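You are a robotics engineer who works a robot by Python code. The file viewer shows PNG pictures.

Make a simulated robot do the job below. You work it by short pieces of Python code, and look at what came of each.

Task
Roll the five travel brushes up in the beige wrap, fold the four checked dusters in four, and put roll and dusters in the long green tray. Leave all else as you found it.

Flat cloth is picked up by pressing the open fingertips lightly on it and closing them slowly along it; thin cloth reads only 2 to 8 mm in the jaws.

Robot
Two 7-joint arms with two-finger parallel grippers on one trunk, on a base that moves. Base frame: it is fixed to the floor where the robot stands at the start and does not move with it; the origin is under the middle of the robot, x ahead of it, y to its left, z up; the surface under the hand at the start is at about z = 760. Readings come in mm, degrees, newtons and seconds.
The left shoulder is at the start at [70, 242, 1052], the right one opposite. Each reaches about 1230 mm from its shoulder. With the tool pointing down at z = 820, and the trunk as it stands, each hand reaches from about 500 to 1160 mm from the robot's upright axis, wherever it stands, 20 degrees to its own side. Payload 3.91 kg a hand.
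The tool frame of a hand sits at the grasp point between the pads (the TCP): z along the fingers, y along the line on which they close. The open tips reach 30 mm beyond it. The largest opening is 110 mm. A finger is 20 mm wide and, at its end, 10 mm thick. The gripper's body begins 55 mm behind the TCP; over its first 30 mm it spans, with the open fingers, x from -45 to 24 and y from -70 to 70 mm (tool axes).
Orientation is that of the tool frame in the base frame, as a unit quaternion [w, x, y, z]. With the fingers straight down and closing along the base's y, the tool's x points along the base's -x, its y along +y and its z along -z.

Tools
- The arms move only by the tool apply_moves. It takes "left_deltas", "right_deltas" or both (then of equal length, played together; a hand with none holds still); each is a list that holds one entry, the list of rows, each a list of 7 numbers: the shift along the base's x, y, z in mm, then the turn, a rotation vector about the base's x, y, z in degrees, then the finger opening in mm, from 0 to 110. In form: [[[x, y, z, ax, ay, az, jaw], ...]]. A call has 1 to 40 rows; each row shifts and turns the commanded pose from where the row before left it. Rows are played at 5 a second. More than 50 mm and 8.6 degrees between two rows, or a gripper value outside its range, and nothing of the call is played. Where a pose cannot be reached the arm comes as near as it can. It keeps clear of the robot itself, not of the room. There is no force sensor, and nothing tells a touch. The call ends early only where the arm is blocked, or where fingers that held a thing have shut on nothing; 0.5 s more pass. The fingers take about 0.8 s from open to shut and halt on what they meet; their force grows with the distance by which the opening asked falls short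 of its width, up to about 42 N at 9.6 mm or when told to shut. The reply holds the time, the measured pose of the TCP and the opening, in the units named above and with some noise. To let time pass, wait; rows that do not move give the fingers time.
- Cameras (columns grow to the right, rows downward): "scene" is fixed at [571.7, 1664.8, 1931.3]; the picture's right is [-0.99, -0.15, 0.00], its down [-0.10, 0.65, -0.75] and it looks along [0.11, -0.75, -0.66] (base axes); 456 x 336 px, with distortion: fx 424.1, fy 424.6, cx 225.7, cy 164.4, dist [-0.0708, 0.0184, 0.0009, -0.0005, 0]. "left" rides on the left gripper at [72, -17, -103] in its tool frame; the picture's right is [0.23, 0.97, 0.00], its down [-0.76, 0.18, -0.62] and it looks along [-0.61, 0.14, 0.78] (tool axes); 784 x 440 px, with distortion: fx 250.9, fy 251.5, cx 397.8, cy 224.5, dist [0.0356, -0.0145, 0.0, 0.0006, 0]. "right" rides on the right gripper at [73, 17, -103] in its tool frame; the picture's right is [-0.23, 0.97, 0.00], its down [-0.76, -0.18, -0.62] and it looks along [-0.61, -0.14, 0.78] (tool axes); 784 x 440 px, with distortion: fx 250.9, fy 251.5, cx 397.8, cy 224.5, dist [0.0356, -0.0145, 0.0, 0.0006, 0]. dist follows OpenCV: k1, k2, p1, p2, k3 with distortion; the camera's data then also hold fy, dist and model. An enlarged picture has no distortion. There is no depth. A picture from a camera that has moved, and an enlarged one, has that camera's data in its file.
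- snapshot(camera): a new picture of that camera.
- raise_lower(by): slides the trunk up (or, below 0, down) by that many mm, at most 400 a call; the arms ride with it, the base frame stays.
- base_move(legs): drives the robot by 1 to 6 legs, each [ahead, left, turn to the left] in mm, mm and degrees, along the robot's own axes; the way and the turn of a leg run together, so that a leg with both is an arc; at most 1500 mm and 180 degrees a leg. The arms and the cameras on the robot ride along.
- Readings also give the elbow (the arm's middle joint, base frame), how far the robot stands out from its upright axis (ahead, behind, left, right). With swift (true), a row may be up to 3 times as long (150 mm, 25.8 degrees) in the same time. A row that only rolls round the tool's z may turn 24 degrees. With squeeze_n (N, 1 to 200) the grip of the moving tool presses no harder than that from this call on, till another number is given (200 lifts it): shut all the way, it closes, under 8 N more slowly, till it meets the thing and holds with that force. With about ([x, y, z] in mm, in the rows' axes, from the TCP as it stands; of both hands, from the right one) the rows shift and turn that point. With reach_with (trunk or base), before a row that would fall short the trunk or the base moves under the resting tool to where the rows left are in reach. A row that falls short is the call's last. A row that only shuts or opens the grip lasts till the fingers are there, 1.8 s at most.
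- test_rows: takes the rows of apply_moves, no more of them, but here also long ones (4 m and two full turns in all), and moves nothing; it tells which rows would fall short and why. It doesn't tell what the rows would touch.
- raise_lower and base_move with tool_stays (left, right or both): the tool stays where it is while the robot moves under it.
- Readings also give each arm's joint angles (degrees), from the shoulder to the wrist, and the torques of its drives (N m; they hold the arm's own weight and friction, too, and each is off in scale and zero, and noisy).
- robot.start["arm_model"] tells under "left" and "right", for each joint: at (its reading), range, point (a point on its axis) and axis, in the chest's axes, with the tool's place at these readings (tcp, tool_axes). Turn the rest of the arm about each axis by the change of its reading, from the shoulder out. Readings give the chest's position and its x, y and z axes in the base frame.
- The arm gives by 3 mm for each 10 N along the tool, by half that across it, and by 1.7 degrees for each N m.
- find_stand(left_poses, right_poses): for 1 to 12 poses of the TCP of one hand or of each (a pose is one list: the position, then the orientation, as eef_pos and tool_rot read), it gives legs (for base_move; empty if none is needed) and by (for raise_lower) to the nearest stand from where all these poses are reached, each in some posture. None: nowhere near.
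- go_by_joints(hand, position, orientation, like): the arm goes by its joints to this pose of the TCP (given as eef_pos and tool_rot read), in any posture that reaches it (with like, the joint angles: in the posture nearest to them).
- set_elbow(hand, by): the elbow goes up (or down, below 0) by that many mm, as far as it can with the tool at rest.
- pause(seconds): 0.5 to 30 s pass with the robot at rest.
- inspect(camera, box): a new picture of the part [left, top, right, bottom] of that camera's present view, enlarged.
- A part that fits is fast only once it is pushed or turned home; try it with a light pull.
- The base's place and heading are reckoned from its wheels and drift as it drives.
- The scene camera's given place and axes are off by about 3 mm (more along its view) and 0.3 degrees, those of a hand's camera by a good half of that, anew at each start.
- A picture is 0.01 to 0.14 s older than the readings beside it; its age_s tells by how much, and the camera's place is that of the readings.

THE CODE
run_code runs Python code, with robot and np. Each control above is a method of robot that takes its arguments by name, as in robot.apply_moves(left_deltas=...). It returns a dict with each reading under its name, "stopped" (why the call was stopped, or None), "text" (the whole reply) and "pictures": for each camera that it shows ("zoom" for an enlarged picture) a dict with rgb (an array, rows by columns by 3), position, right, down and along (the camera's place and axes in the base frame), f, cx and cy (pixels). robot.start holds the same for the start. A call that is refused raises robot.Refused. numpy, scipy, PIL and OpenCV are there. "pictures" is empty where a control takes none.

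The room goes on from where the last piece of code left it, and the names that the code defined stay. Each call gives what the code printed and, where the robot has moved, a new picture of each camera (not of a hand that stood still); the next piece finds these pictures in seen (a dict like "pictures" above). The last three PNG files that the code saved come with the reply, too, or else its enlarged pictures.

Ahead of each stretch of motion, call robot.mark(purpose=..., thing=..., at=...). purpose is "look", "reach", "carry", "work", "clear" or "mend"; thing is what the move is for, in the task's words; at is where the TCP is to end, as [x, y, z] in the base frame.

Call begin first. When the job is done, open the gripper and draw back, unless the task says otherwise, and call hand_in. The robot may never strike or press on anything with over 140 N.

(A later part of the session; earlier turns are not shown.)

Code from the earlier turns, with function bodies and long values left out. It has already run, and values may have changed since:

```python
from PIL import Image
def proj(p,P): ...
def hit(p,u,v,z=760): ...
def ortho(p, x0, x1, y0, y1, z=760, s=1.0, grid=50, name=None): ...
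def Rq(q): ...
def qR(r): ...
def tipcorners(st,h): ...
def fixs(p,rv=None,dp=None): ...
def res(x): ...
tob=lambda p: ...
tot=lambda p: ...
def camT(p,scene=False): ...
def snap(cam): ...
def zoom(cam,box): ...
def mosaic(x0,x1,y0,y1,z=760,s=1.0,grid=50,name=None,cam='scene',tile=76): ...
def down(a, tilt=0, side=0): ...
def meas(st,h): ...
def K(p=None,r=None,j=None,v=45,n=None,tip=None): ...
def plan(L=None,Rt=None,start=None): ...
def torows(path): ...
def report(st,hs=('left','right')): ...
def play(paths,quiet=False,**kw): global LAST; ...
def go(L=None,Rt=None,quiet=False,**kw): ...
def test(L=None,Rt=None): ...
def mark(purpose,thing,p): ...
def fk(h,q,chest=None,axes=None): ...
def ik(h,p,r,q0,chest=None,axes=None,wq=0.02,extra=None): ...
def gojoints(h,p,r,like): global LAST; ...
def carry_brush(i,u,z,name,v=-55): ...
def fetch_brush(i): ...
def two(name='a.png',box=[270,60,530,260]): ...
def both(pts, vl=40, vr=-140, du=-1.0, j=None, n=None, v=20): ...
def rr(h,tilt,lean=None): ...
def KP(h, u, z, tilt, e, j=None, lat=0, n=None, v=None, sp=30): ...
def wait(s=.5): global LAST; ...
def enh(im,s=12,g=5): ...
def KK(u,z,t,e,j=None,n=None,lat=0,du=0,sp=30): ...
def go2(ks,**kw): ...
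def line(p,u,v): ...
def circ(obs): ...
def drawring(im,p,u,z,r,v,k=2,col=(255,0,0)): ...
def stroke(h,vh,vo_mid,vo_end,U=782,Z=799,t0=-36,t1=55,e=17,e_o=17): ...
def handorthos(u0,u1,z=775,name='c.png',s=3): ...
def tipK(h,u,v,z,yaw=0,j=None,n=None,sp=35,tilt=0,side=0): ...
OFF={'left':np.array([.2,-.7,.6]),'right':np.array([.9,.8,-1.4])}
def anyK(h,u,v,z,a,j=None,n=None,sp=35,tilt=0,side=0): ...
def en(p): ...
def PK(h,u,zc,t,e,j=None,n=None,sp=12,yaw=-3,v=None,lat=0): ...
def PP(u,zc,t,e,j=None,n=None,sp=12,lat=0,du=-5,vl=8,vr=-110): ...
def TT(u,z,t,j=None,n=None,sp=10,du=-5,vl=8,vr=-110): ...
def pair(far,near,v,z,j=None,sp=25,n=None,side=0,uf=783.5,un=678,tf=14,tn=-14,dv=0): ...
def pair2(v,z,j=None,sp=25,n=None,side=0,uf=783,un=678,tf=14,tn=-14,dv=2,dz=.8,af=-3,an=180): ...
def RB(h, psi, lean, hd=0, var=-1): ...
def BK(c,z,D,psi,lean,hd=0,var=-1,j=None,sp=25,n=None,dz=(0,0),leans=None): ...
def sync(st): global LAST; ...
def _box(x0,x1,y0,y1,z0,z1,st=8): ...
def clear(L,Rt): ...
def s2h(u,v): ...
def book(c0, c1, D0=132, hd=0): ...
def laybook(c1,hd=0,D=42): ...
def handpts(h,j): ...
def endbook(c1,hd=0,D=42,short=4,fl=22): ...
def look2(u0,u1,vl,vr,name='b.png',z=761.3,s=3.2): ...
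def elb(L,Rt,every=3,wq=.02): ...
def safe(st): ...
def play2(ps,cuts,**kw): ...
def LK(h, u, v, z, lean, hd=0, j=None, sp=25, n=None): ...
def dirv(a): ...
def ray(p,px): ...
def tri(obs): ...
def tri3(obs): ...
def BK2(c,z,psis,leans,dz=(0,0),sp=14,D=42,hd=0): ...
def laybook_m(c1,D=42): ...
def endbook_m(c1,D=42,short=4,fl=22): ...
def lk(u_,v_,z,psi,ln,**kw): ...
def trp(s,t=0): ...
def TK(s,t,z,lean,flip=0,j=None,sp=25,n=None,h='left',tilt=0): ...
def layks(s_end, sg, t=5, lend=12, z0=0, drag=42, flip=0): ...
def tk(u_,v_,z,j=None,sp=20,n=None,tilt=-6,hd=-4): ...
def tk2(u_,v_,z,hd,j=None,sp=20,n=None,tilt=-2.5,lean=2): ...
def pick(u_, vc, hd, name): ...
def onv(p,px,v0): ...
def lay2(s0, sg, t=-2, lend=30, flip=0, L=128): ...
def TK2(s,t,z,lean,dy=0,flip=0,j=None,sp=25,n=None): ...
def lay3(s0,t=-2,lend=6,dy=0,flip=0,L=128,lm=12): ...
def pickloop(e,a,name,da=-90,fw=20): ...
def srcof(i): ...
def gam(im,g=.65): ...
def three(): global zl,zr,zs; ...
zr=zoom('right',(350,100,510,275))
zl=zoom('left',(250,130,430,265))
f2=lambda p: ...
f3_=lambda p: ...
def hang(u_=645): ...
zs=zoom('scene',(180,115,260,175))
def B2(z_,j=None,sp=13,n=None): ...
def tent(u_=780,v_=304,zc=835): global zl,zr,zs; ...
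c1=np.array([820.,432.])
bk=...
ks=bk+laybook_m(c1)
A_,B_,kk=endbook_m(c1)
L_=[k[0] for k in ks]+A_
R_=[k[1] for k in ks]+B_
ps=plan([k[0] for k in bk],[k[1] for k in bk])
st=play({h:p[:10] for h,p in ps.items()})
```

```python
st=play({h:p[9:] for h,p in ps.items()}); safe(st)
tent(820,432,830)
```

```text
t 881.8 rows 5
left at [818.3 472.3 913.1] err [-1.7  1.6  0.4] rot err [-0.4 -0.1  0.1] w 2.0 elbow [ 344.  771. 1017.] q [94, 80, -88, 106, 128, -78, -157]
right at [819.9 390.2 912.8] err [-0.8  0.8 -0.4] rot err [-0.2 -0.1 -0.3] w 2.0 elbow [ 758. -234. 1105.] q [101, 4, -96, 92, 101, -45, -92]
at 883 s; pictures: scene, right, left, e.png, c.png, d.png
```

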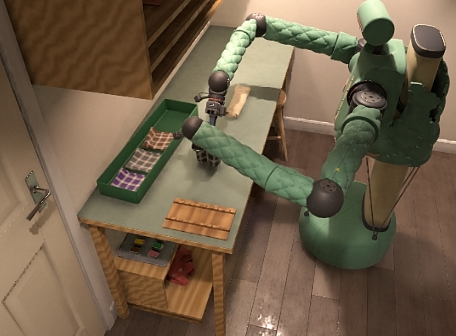

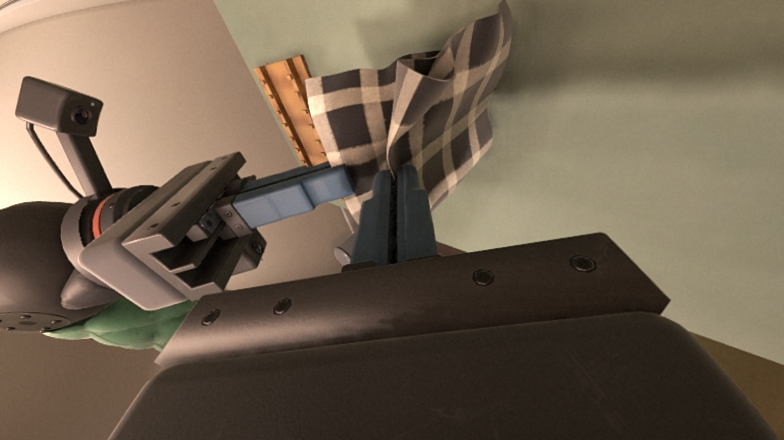

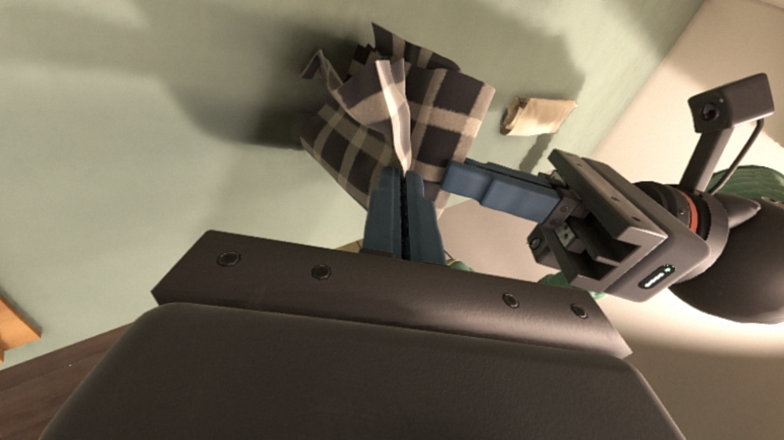

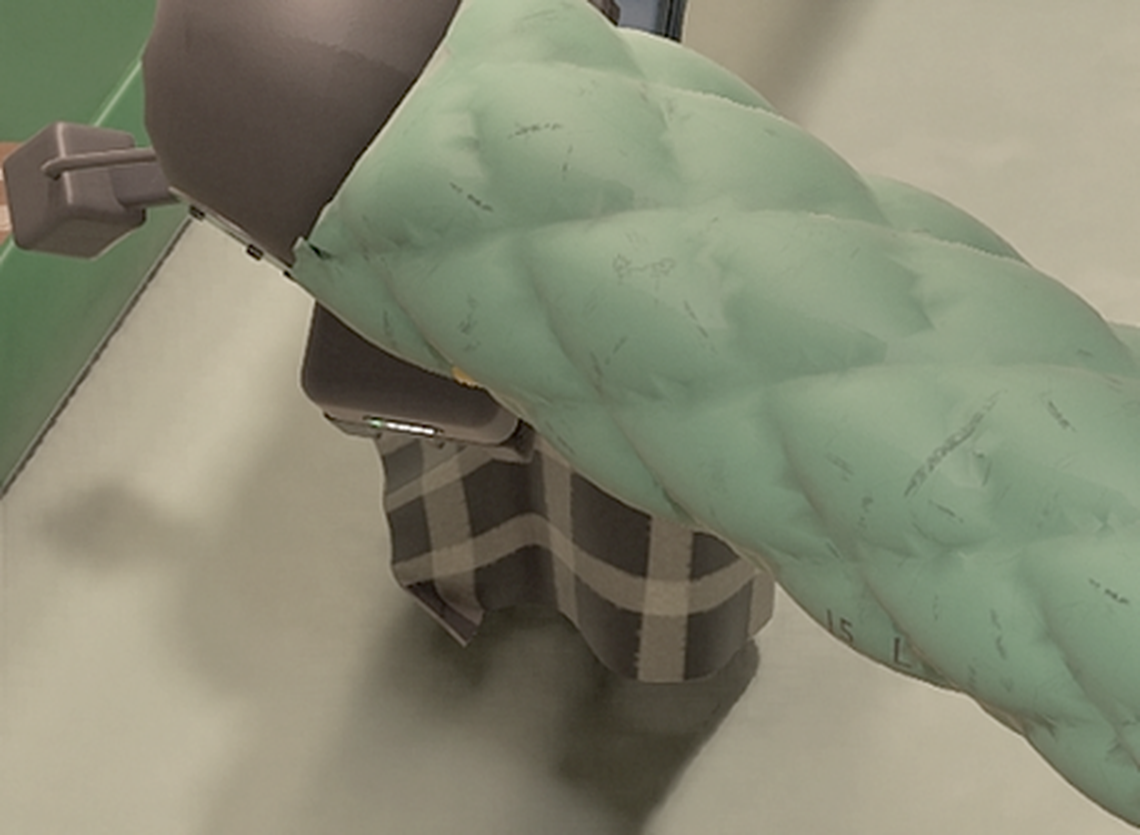

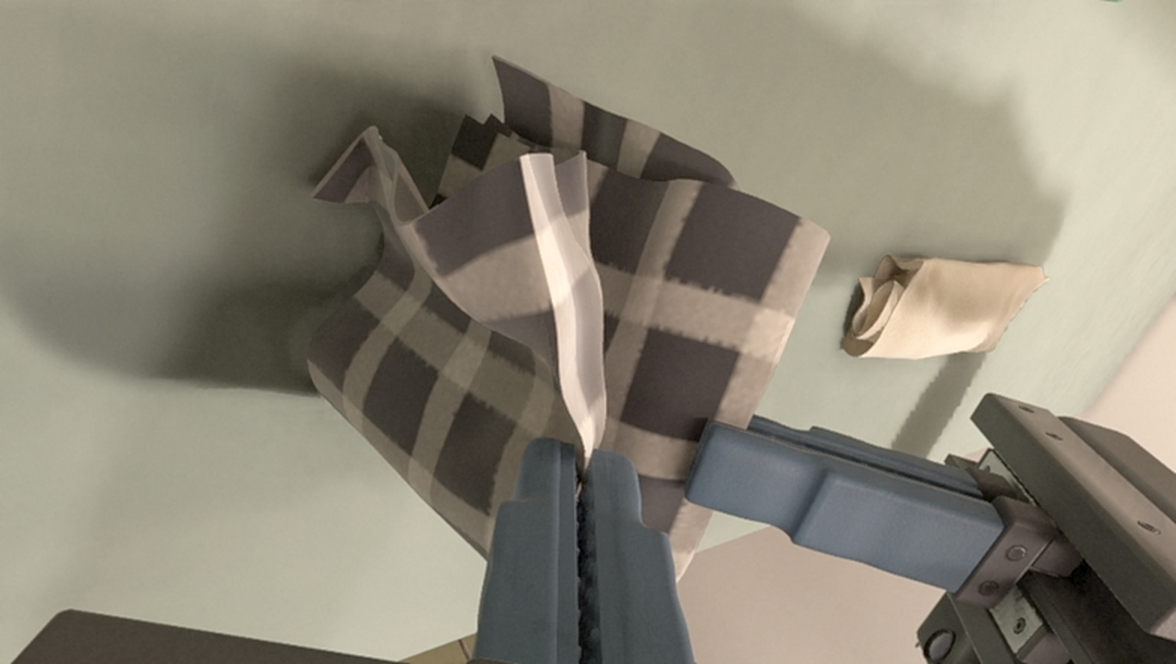

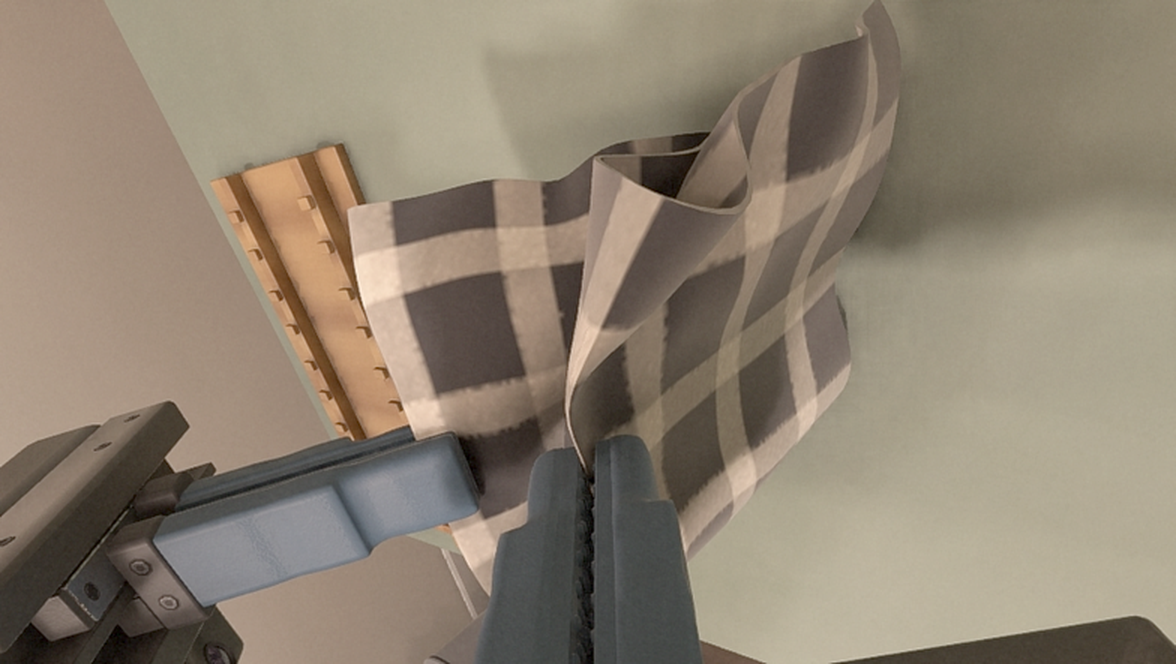

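```python
g=lambda p:(p[0]/1.5,p[1]/1.5)
for nm,px in [('L outer bend',(373,130)),('L outer tip',(315,197)),('inner a',(466,116)),('inner b',(492,116)),('R outer',(494,57)),('spine L',(308,365))]:
    print(nm,[hit(zl,*g(px),z_).round().tolist() for z_ in (765,775,785)])
print('R outer',tri3([(zl,g((494,57))),(zr,g((875,0)))]).round())
print('R crease end',tri3([(zl,g((828,237))),(zr,g((665,197)))]).round())
print('L crease end',tri3([(zl,g((525,155))),(zr,g((350,208)))]).round())
print('L tip',tri3([(zl,g((315,197))),(zs,(467/2.5,645/2.5))]).round(), tri3([(zl,g((373,130))),(zs,(397/2.5,583/2.5))]).round())
print('R spine bottom',[hit(zr,*g((850,375)),z_).round().tolist() for z_ in (762,770,780)])
print('L spine bottom',[hit(zs,665/2.5,682/2.5,z_).round().tolist() for z_ in (762,770,780)],[hit(zs,770/2.5,625/2.5,z_).round().tolist() for z_ in (762,770,780)])
Image.fromarray(gam(zoom('left',(320,10,440,100))['rgb'],.55)).resize((1176,664),Image.LANCZOS).save('c.png')
Image.fromarray(gam(zoom('right',(370,0,540,110))['rgb'],.55)).resize((1176,664),Image.LANCZOS).save('d.png')
```

```text
L outer bend [[862.0, 436.0, 765.0], [864.0, 442.0, 775.0], [865.0, 447.0, 785.0]]
L outer tip [[843.0, 454.0, 765.0], [846.0, 458.0, 775.0], [848.0, 463.0, 785.0]]
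inner a [[870.0, 405.0, 765.0], [871.0, 412.0, 775.0], [872.0, 419.0, 785.0]]
inner b [[871.0, 395.0, 765.0], [872.0, 403.0, 775.0], [873.0, 410.0, 785.0]]
R outer [[886.0, 398.0, 765.0], [886.0, 405.0, 775.0], [887.0, 412.0, 785.0]]
spine L [[793.0, 456.0, 765.0], [797.0, 460.0, 775.0], [802.0, 465.0, 785.0]]
R outer [887. 399. 766.]
R crease end [873. 381. 886.]
L crease end [879. 474. 882.]
L tip [845. 458. 774.] [866. 448. 783.]
R spine bottom [[790.0, 408.0, 762.0], [794.0, 404.0, 770.0], [798.0, 400.0, 780.0]]
L spine bottom [[796.0, 446.0, 762.0], [793.0, 455.0, 770.0], [790.0, 466.0, 780.0]] [[775.0, 418.0, 762.0], [773.0, 427.0, 770.0], [770.0, 438.0, 780.0]]
at 883 s; pictures: c.png, d.png
```

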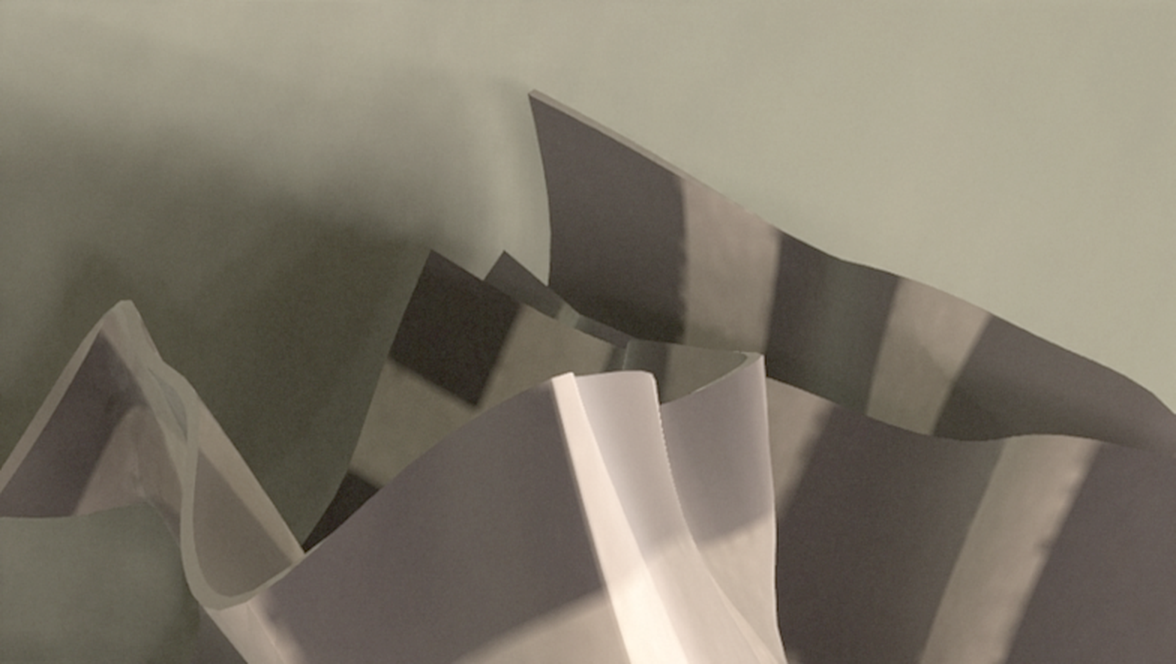

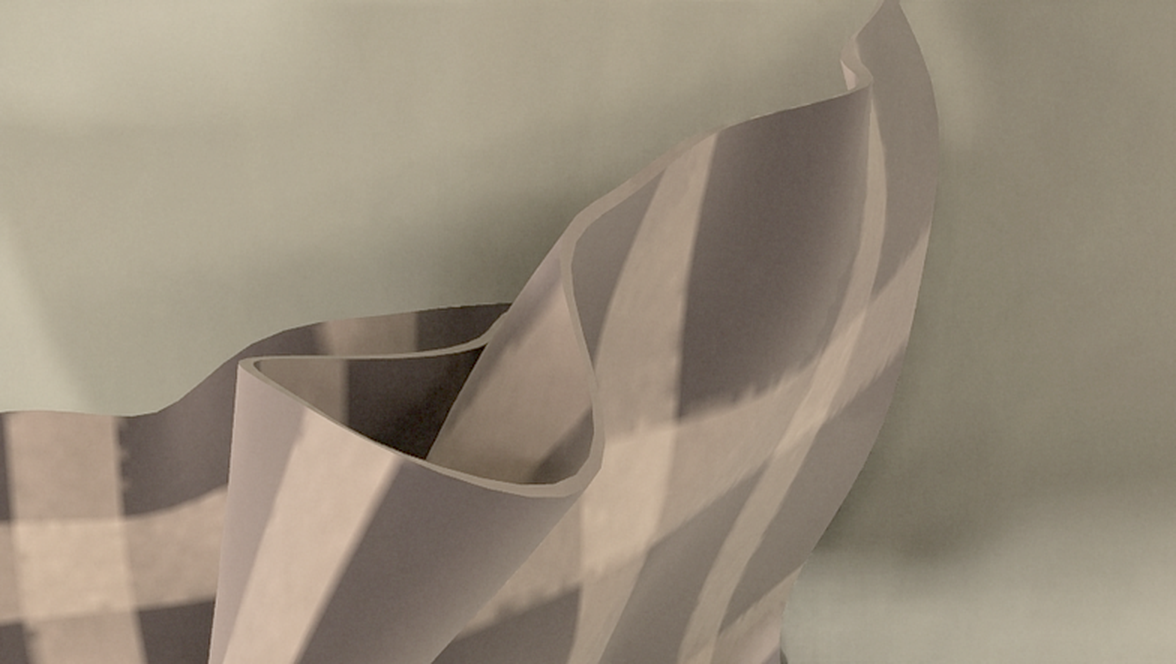

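```python
lb=laybook_m(c1)
mark('work','black duster',(820,237,792))
st=go2(lb); safe(st)
zl=zoom('left',(150,0,520,260)); Image.fromarray(gam(zl['rgb'])).resize((1176,664),Image.LANCZOS).save('c.png')
zr=zoom('right',(250,0,600,250)); Image.fromarray(gam(zr['rgb'])).resize((1176,664),Image.LANCZOS).save('d.png')
zs=zoom('scene',(185,120,245,170)); Image.fromarray(gam(zs['rgb'])).resize((1140,835),Image.LANCZOS).save('e.png')
```

```text
t 886.3 rows 12
left at [819.  314.5 849.7] err [-1.   1.4 -0.2] rot err [-0.6 -0.3 -0.1] w 2.0 elbow [ 445.  736. 1024.] q [95, 69, -93, 117, 109, -72, -135]
right at [820.2 237.2 790.5] err [-0.5  1.2 -1.2] rot err [-0.3  0.3 -0. ] w 2.0 elbow [ 742. -404.  999.] q [90, 22, -100, 107, 93, -29, -98]
at 886 s; pictures: scene, right, left, c.png, d.png, e.png
```

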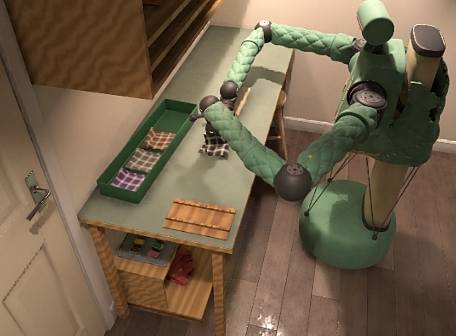

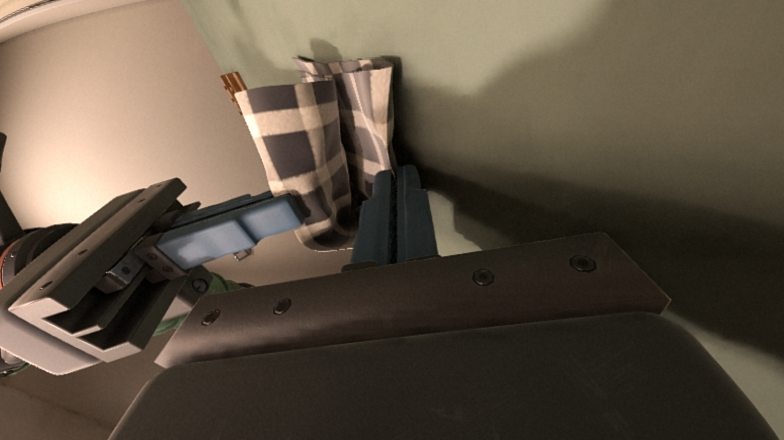

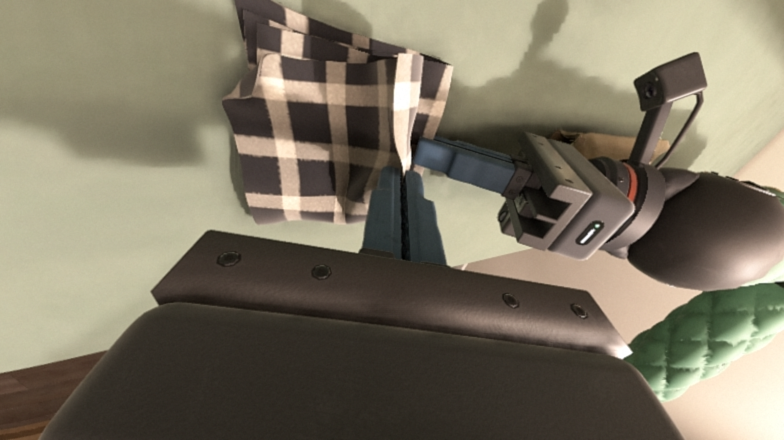

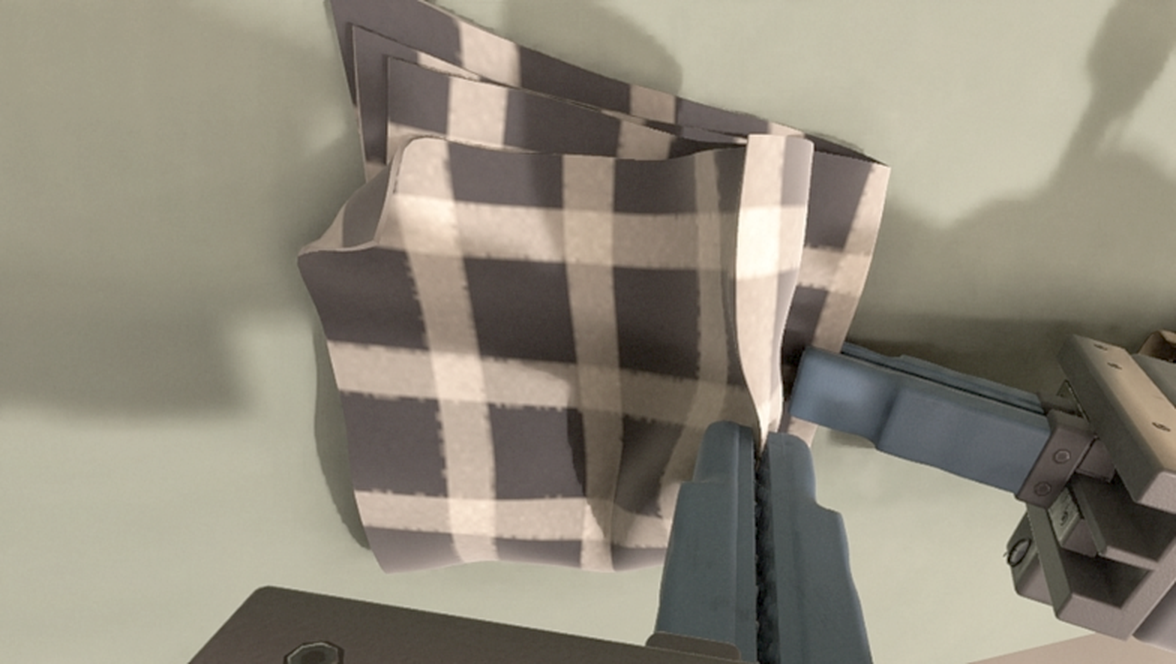

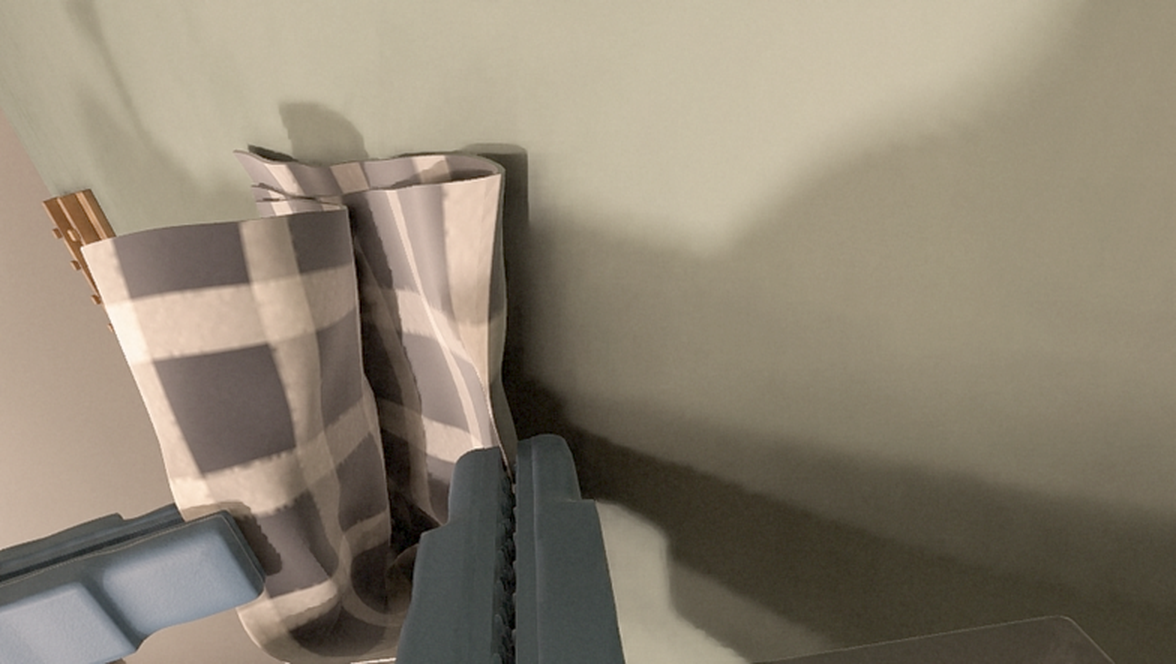

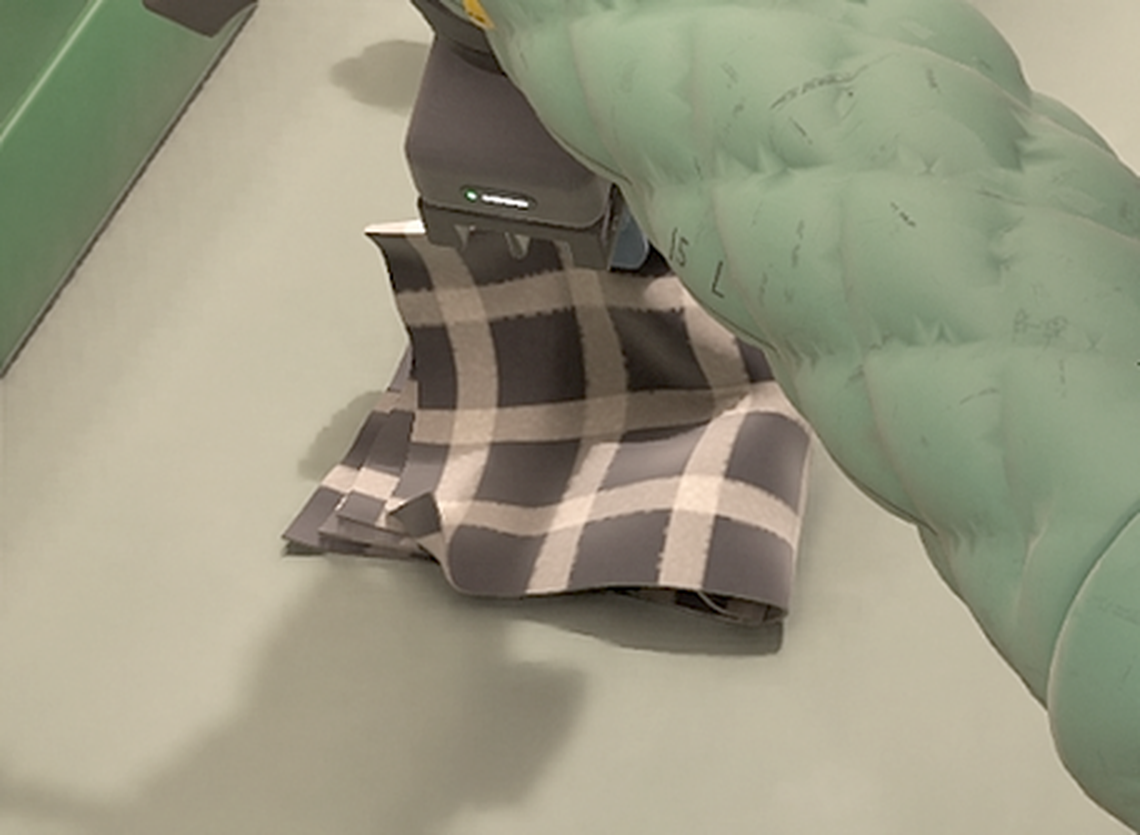

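```python
pl=snap('left'); ortho(pl,740,920,220,420,z=765,s=5,grid=10,name='c.png')
S_=lambda p:(p[0]/2.5,p[1]/2.5)
for nm,a,b in [('L4',(328,-25),(284,540)),('L3',(352,25),(320,528)),('L2',(388,57),(336,512)),('L1 bend rear',(410,142),(390,505)),('L1 bend free',(300,255),(460,590)),('L1 tip',(376,243),(432,492)),('spine end',(385,570),(787,610)),('x',(455,375),(555,510)),('x2',(470,515),(700,495))]:
    P=tri3([(zl,g(a)),(zs,S_(b))]); print(nm,P.round(),(proj(zl,P)*1.5).round(),(proj(zs,P)*2.5).round())
print('upper crease end',tri3([(zl,g((750,137))),(zr,g((83,245)))]).round(),'lower crease end',tri3([(zl,g((888,167))),(zr,g((502,173)))]).round())
```

```text
L4 [887. 375. 762.] [324. -33.] [289. 540.]
L3 [880. 371. 765.] [353.  27.] [319. 528.]
L2 [877. 366. 767.] [388.  57.] [337. 512.]
L1 bend rear [863. 363. 769.] [411. 145.] [388. 506.]
L1 bend free [838. 386. 764.] [302. 257.] [459. 591.]
L1 tip [848. 372. 784.] [375. 242.] [433. 492.]
spine end [753. 378. 768.] [387. 572.] [785. 612.]
x [818. 359. 774.] [451. 370.] [560. 507.]
x2 [782. 356. 783.] [471. 516.] [699. 497.]
upper crease end [883. 316. 821.] lower crease end [879. 247. 768.]
at 886 s; pictures: c.png
```

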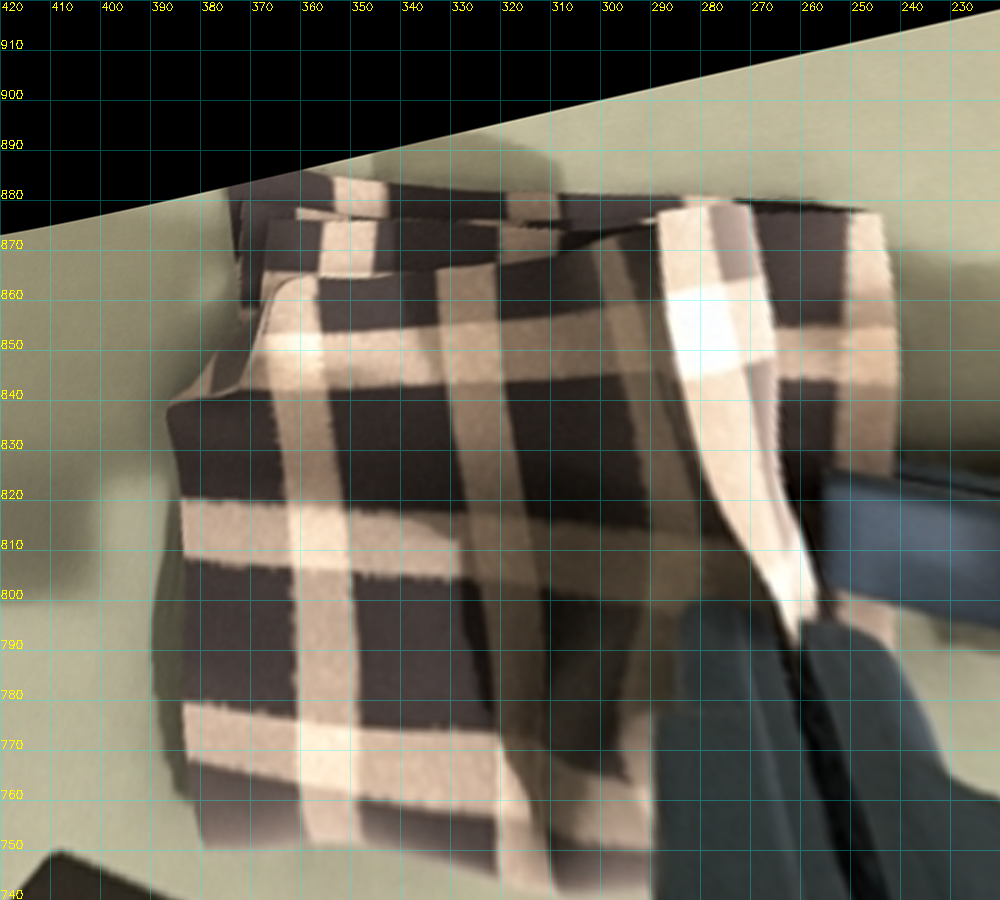

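```python
def lk2(u_,v_,z_,ln,hd=0,**kw): return K(tip=np.array([u_,v_,z_])+OFF['left'],r=RB('left',90,ln,hd),**kw)
A_,B_,kk=endbook_m(c1)
A_=[K(),K(),lk2(821,284,805,4,-4,v=12),lk2(822,263,773,-22,-7,v=10)]
test(A_,B_); clear(A_,B_)
mark('work','black duster',(822,252,801))
st=go(A_,B_); safe(st)
pl=snap('left'); ortho(pl,740,920,220,420,z=767,s=5,grid=10,name='c.png')
zs=zoom('scene',(185,120,245,170)); Image.fromarray(gam(zs['rgb'])).resize((1140,835),Image.LANCZOS).save('e.png')
```

```text
12 every row is in reach
gap [49, 47, 45, 44, 52, 72, 84, 82, 79, 79, 78, 72, 52]
low [765, 764, 765, 772, 784, 797, 811, 805, 798, 790, 781, 774, 769]
t 889.2 rows 12
left at [819.8 250.8 801. ] err [-0.8  1.5  0.5] rot err [-0.4  0.  -0.2] w 2.0 elbow [ 595.  628. 1074.] q [102, 48, -106, 120, 82, -98, -117]
right at [820.7  41.3 876.7] err [-0.   0.7  0. ] rot err [-0.1  0.1 -0.1] w 28.9 elbow [ 675. -527. 1110.] q [104, 36, -101, 116, 105, -55, -104]
at 889 s; pictures: scene, right, left, c.png, e.png
```

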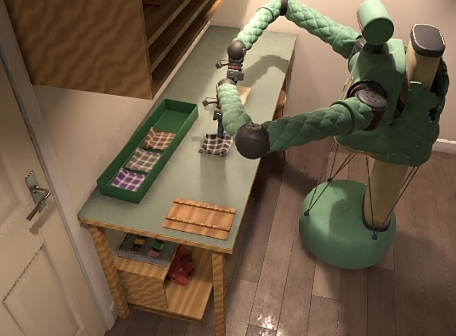

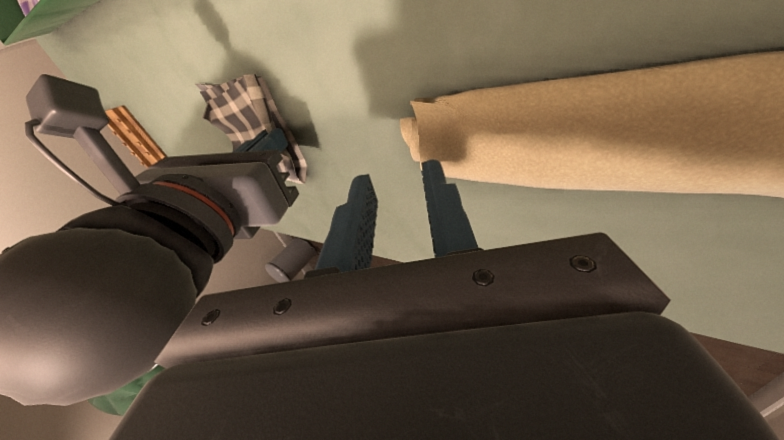

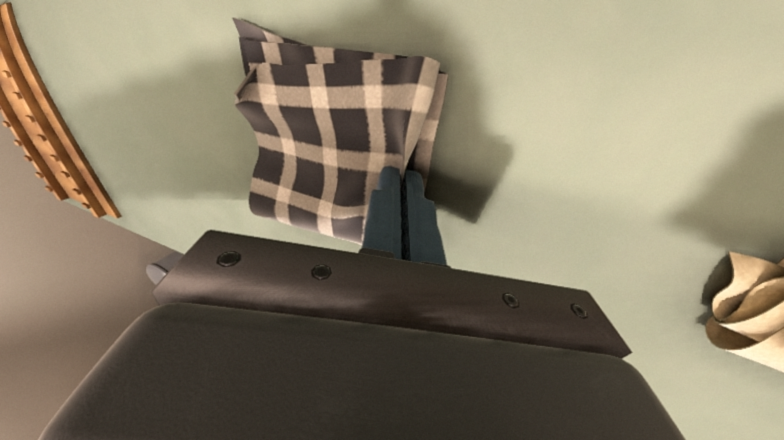

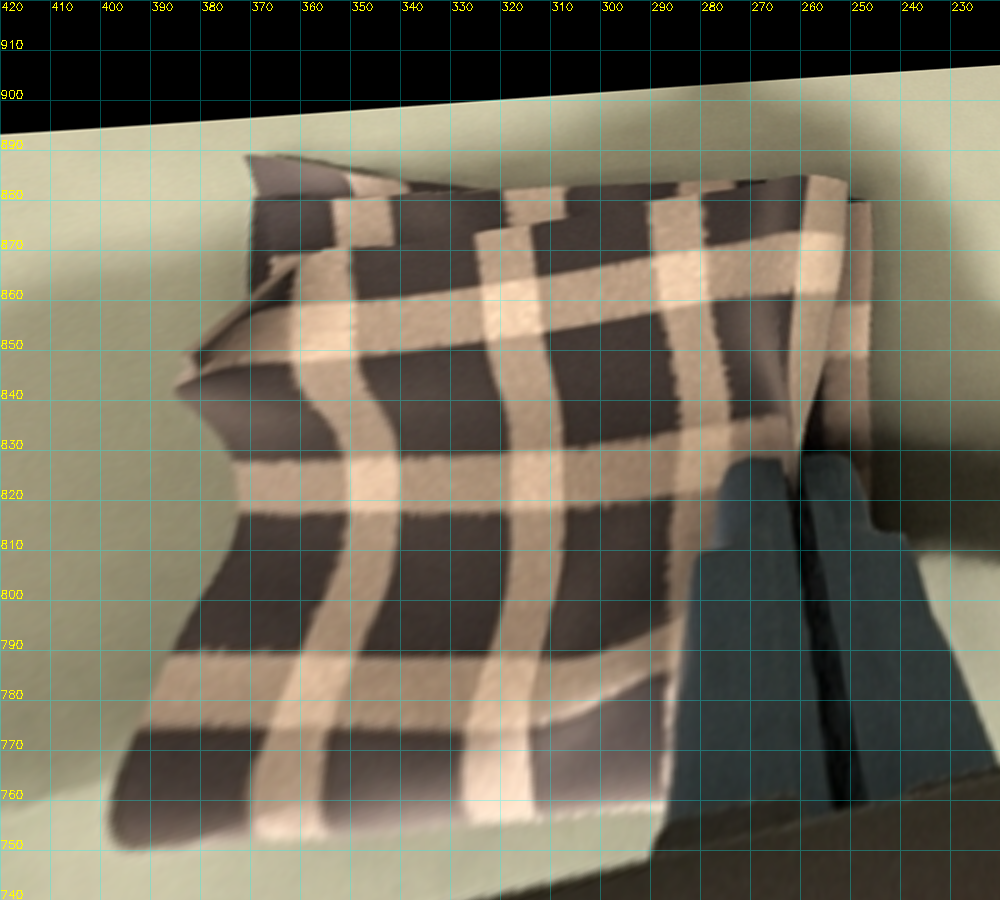

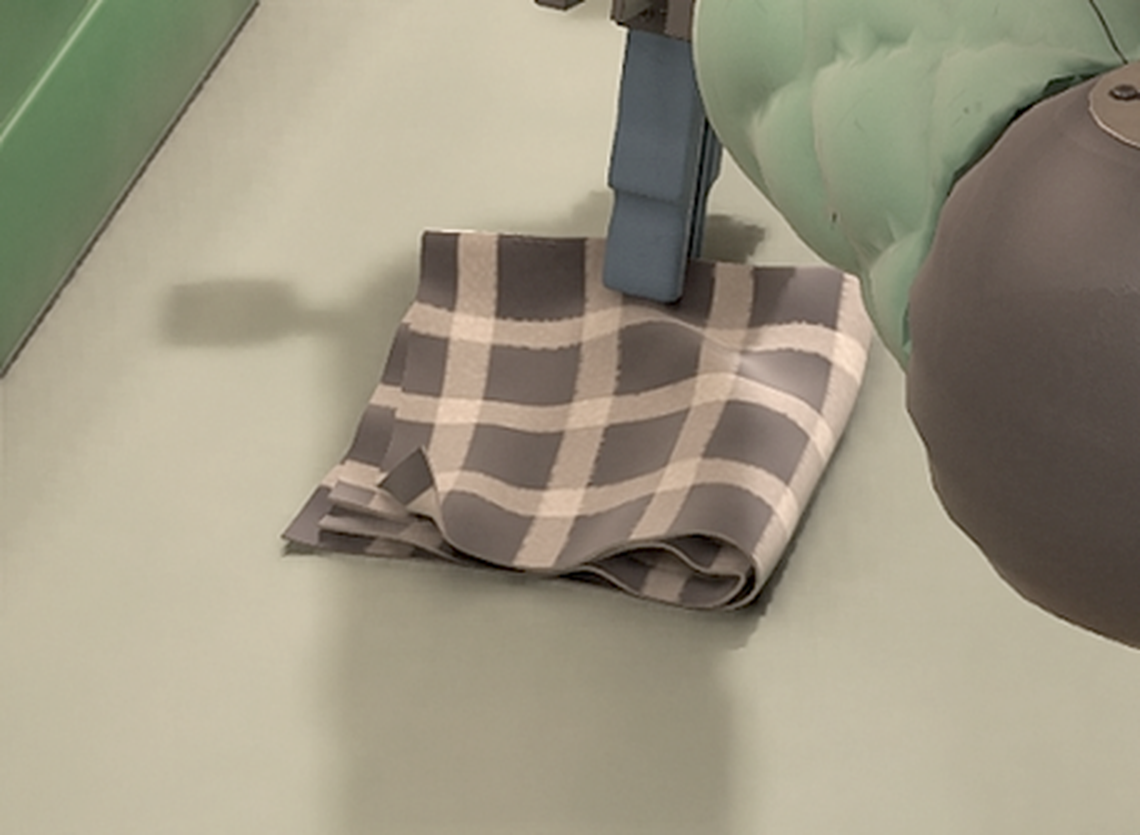

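```python
A_=[lk2(822,261,776,-22,-7,j=14,n=2),lk2(823,252,805,-16,-4,j=18,v=15),anyK('left',828,300,825,55,j=10,sp=25),anyK('left',838,354,800,132,j=0,sp=20)]
test(A_,[K()]); clear(A_,[K()])
mark('work','black duster',(838,354,830))
st=go(A_); safe(st)
pl=snap('left'); ortho(pl,740,920,220,420,z=767,s=5,grid=10,name='c.png')
zs=zoom('scene',(185,120,245,170)); Image.fromarray(gam(zs['rgb'])).resize((1140,835),Image.LANCZOS).save('e.png')
zl=zoom('left',(330,60,560,230)); Image.fromarray(gam(zl['rgb'])).resize((1176,664),Image.LANCZOS).save('d.png')
```

```text
23 every row is in reach
gap [52, 52, 52, 64, 66, 68, 69, 74, 84, 96, 109, 124, 138, 151, 163, 173, 184, 194, 196, 196, 198, 196, 195, 195]
low [769, 769, 769, 782, 798, 804, 808, 812, 816, 819, 821, 823, 824, 825, 824, 822, 819, 816, 813, 810, 806, 804, 801, 800]
t 894.2 rows 23
left at [837.5 353.1 829.7] err [-0.5  1.7  0. ] rot err [ 0.   0.  -0.1] w 0.0 elbow [ 484.  714. 1052.] q [101, 64, -101, 116, 94, -87, 3]
at 894 s; pictures: scene, left, c.png, e.png, d.png
```

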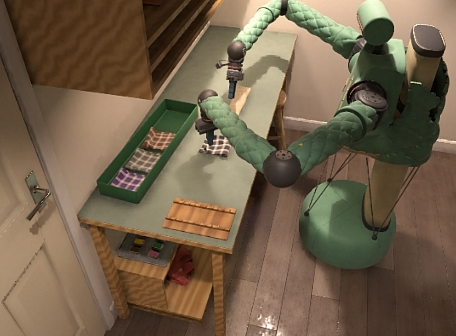

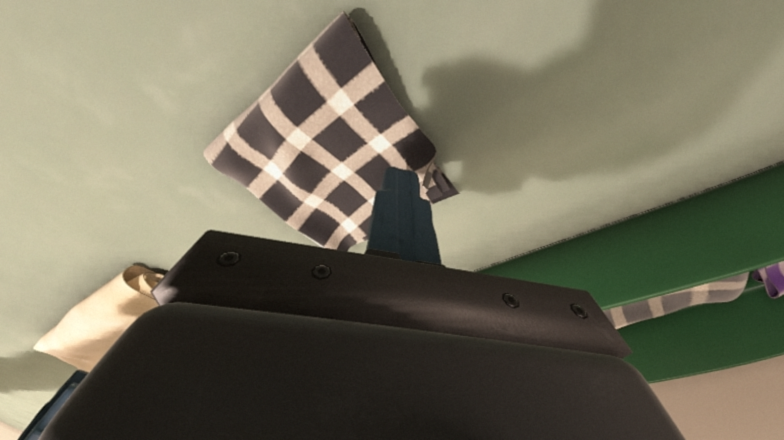

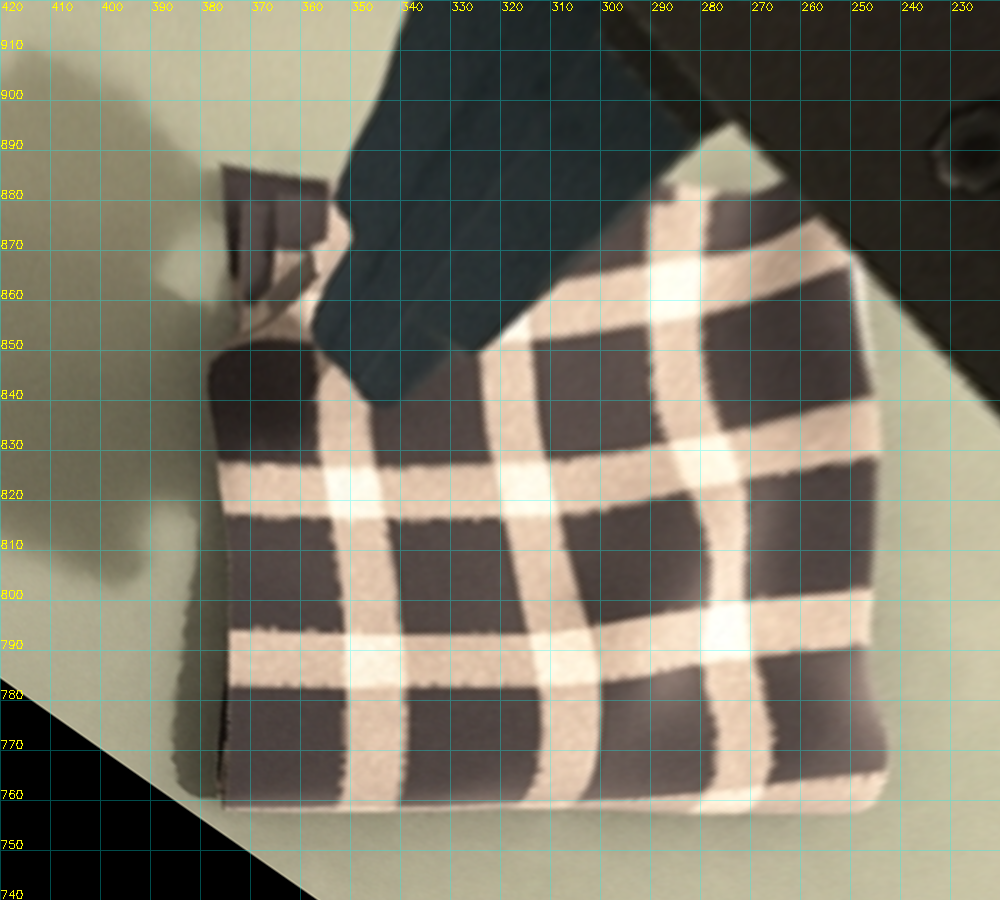

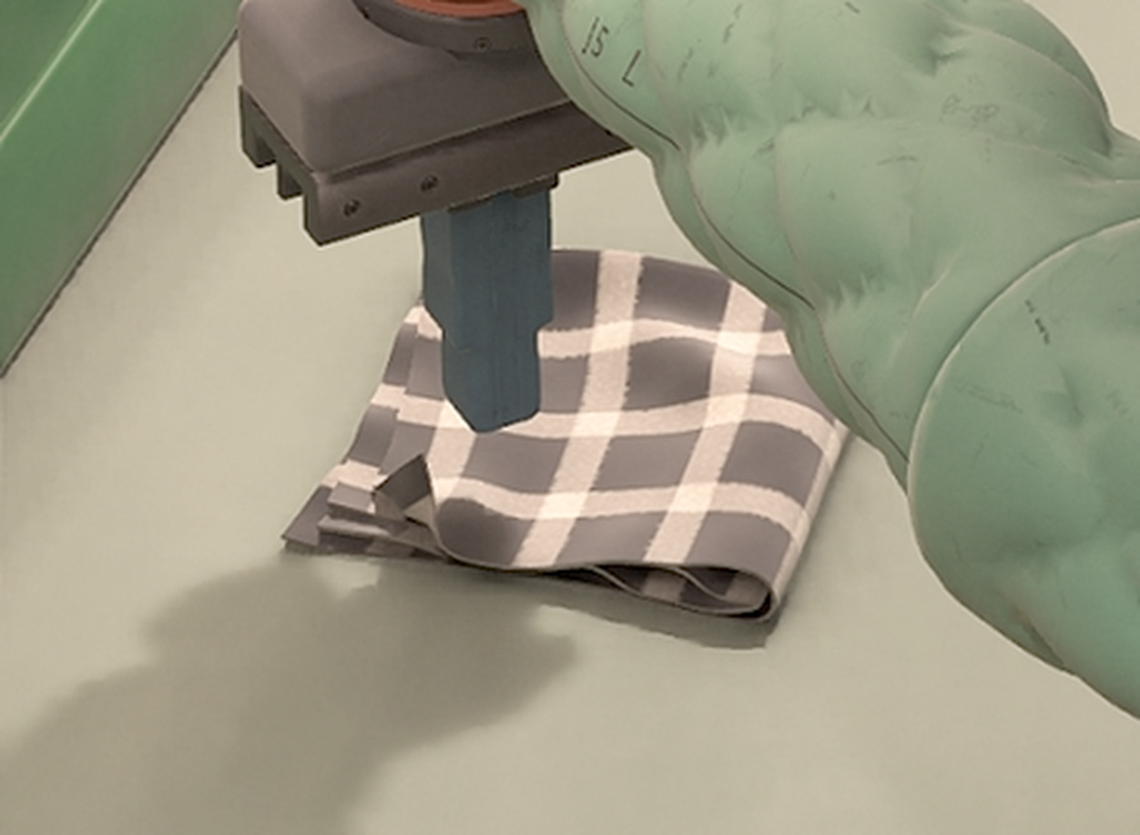

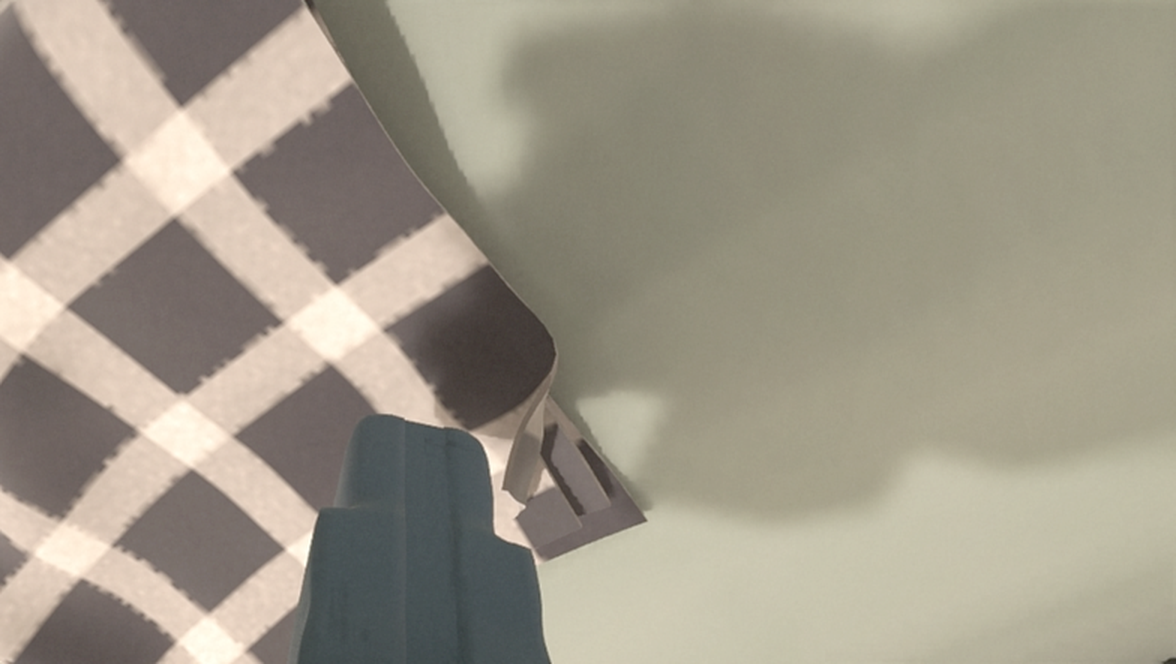

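```python
p0=np.array([840.,353.]); nn=dirv(40); p1=p0+nn*21
mark('work','black duster',(p1[0],p1[1],796))
st=go([anyK('left',p0[0],p0[1],766,130,j=0,sp=12)]); 
st=go([anyK('left',p1[0],p1[1],765.3,130,j=42,n=7),anyK('left',p1[0],p1[1]+1,800,128,j=42,sp=14)]); safe(st)
pl=snap('left'); ortho(pl,740,920,220,420,z=767,s=5,grid=10,name='c.png')
zs=zoom('scene',(185,120,245,170)); Image.fromarray(gam(zs['rgb'])).resize((1140,835),Image.LANCZOS).save('e.png')
zl=zoom('left',(290,60,520,230)); Image.fromarray(gam(zl['rgb'])).resize((1176,664),Image.LANCZOS).save('d.png')
```

```text
t 895.1 rows 3
left at [839.2 352.1 795.9] err [-0.8  1.7  0.2] rot err [ 0.   0.  -0.3] w 0.0 elbow [ 488.  712. 1045.] q [100, 63, -103, 115, 92, -84, 1]
t 897.6 rows 10
left at [855.4 366.5 829.9] err [-0.7  1.6  0.2] rot err [ 0.   0.1 -0.2] w 43.2 elbow [ 487.  712. 1052.] q [101, 63, -101, 113, 94, -87, -4]
at 898 s; pictures: scene, left, c.png, e.png, d.png
```

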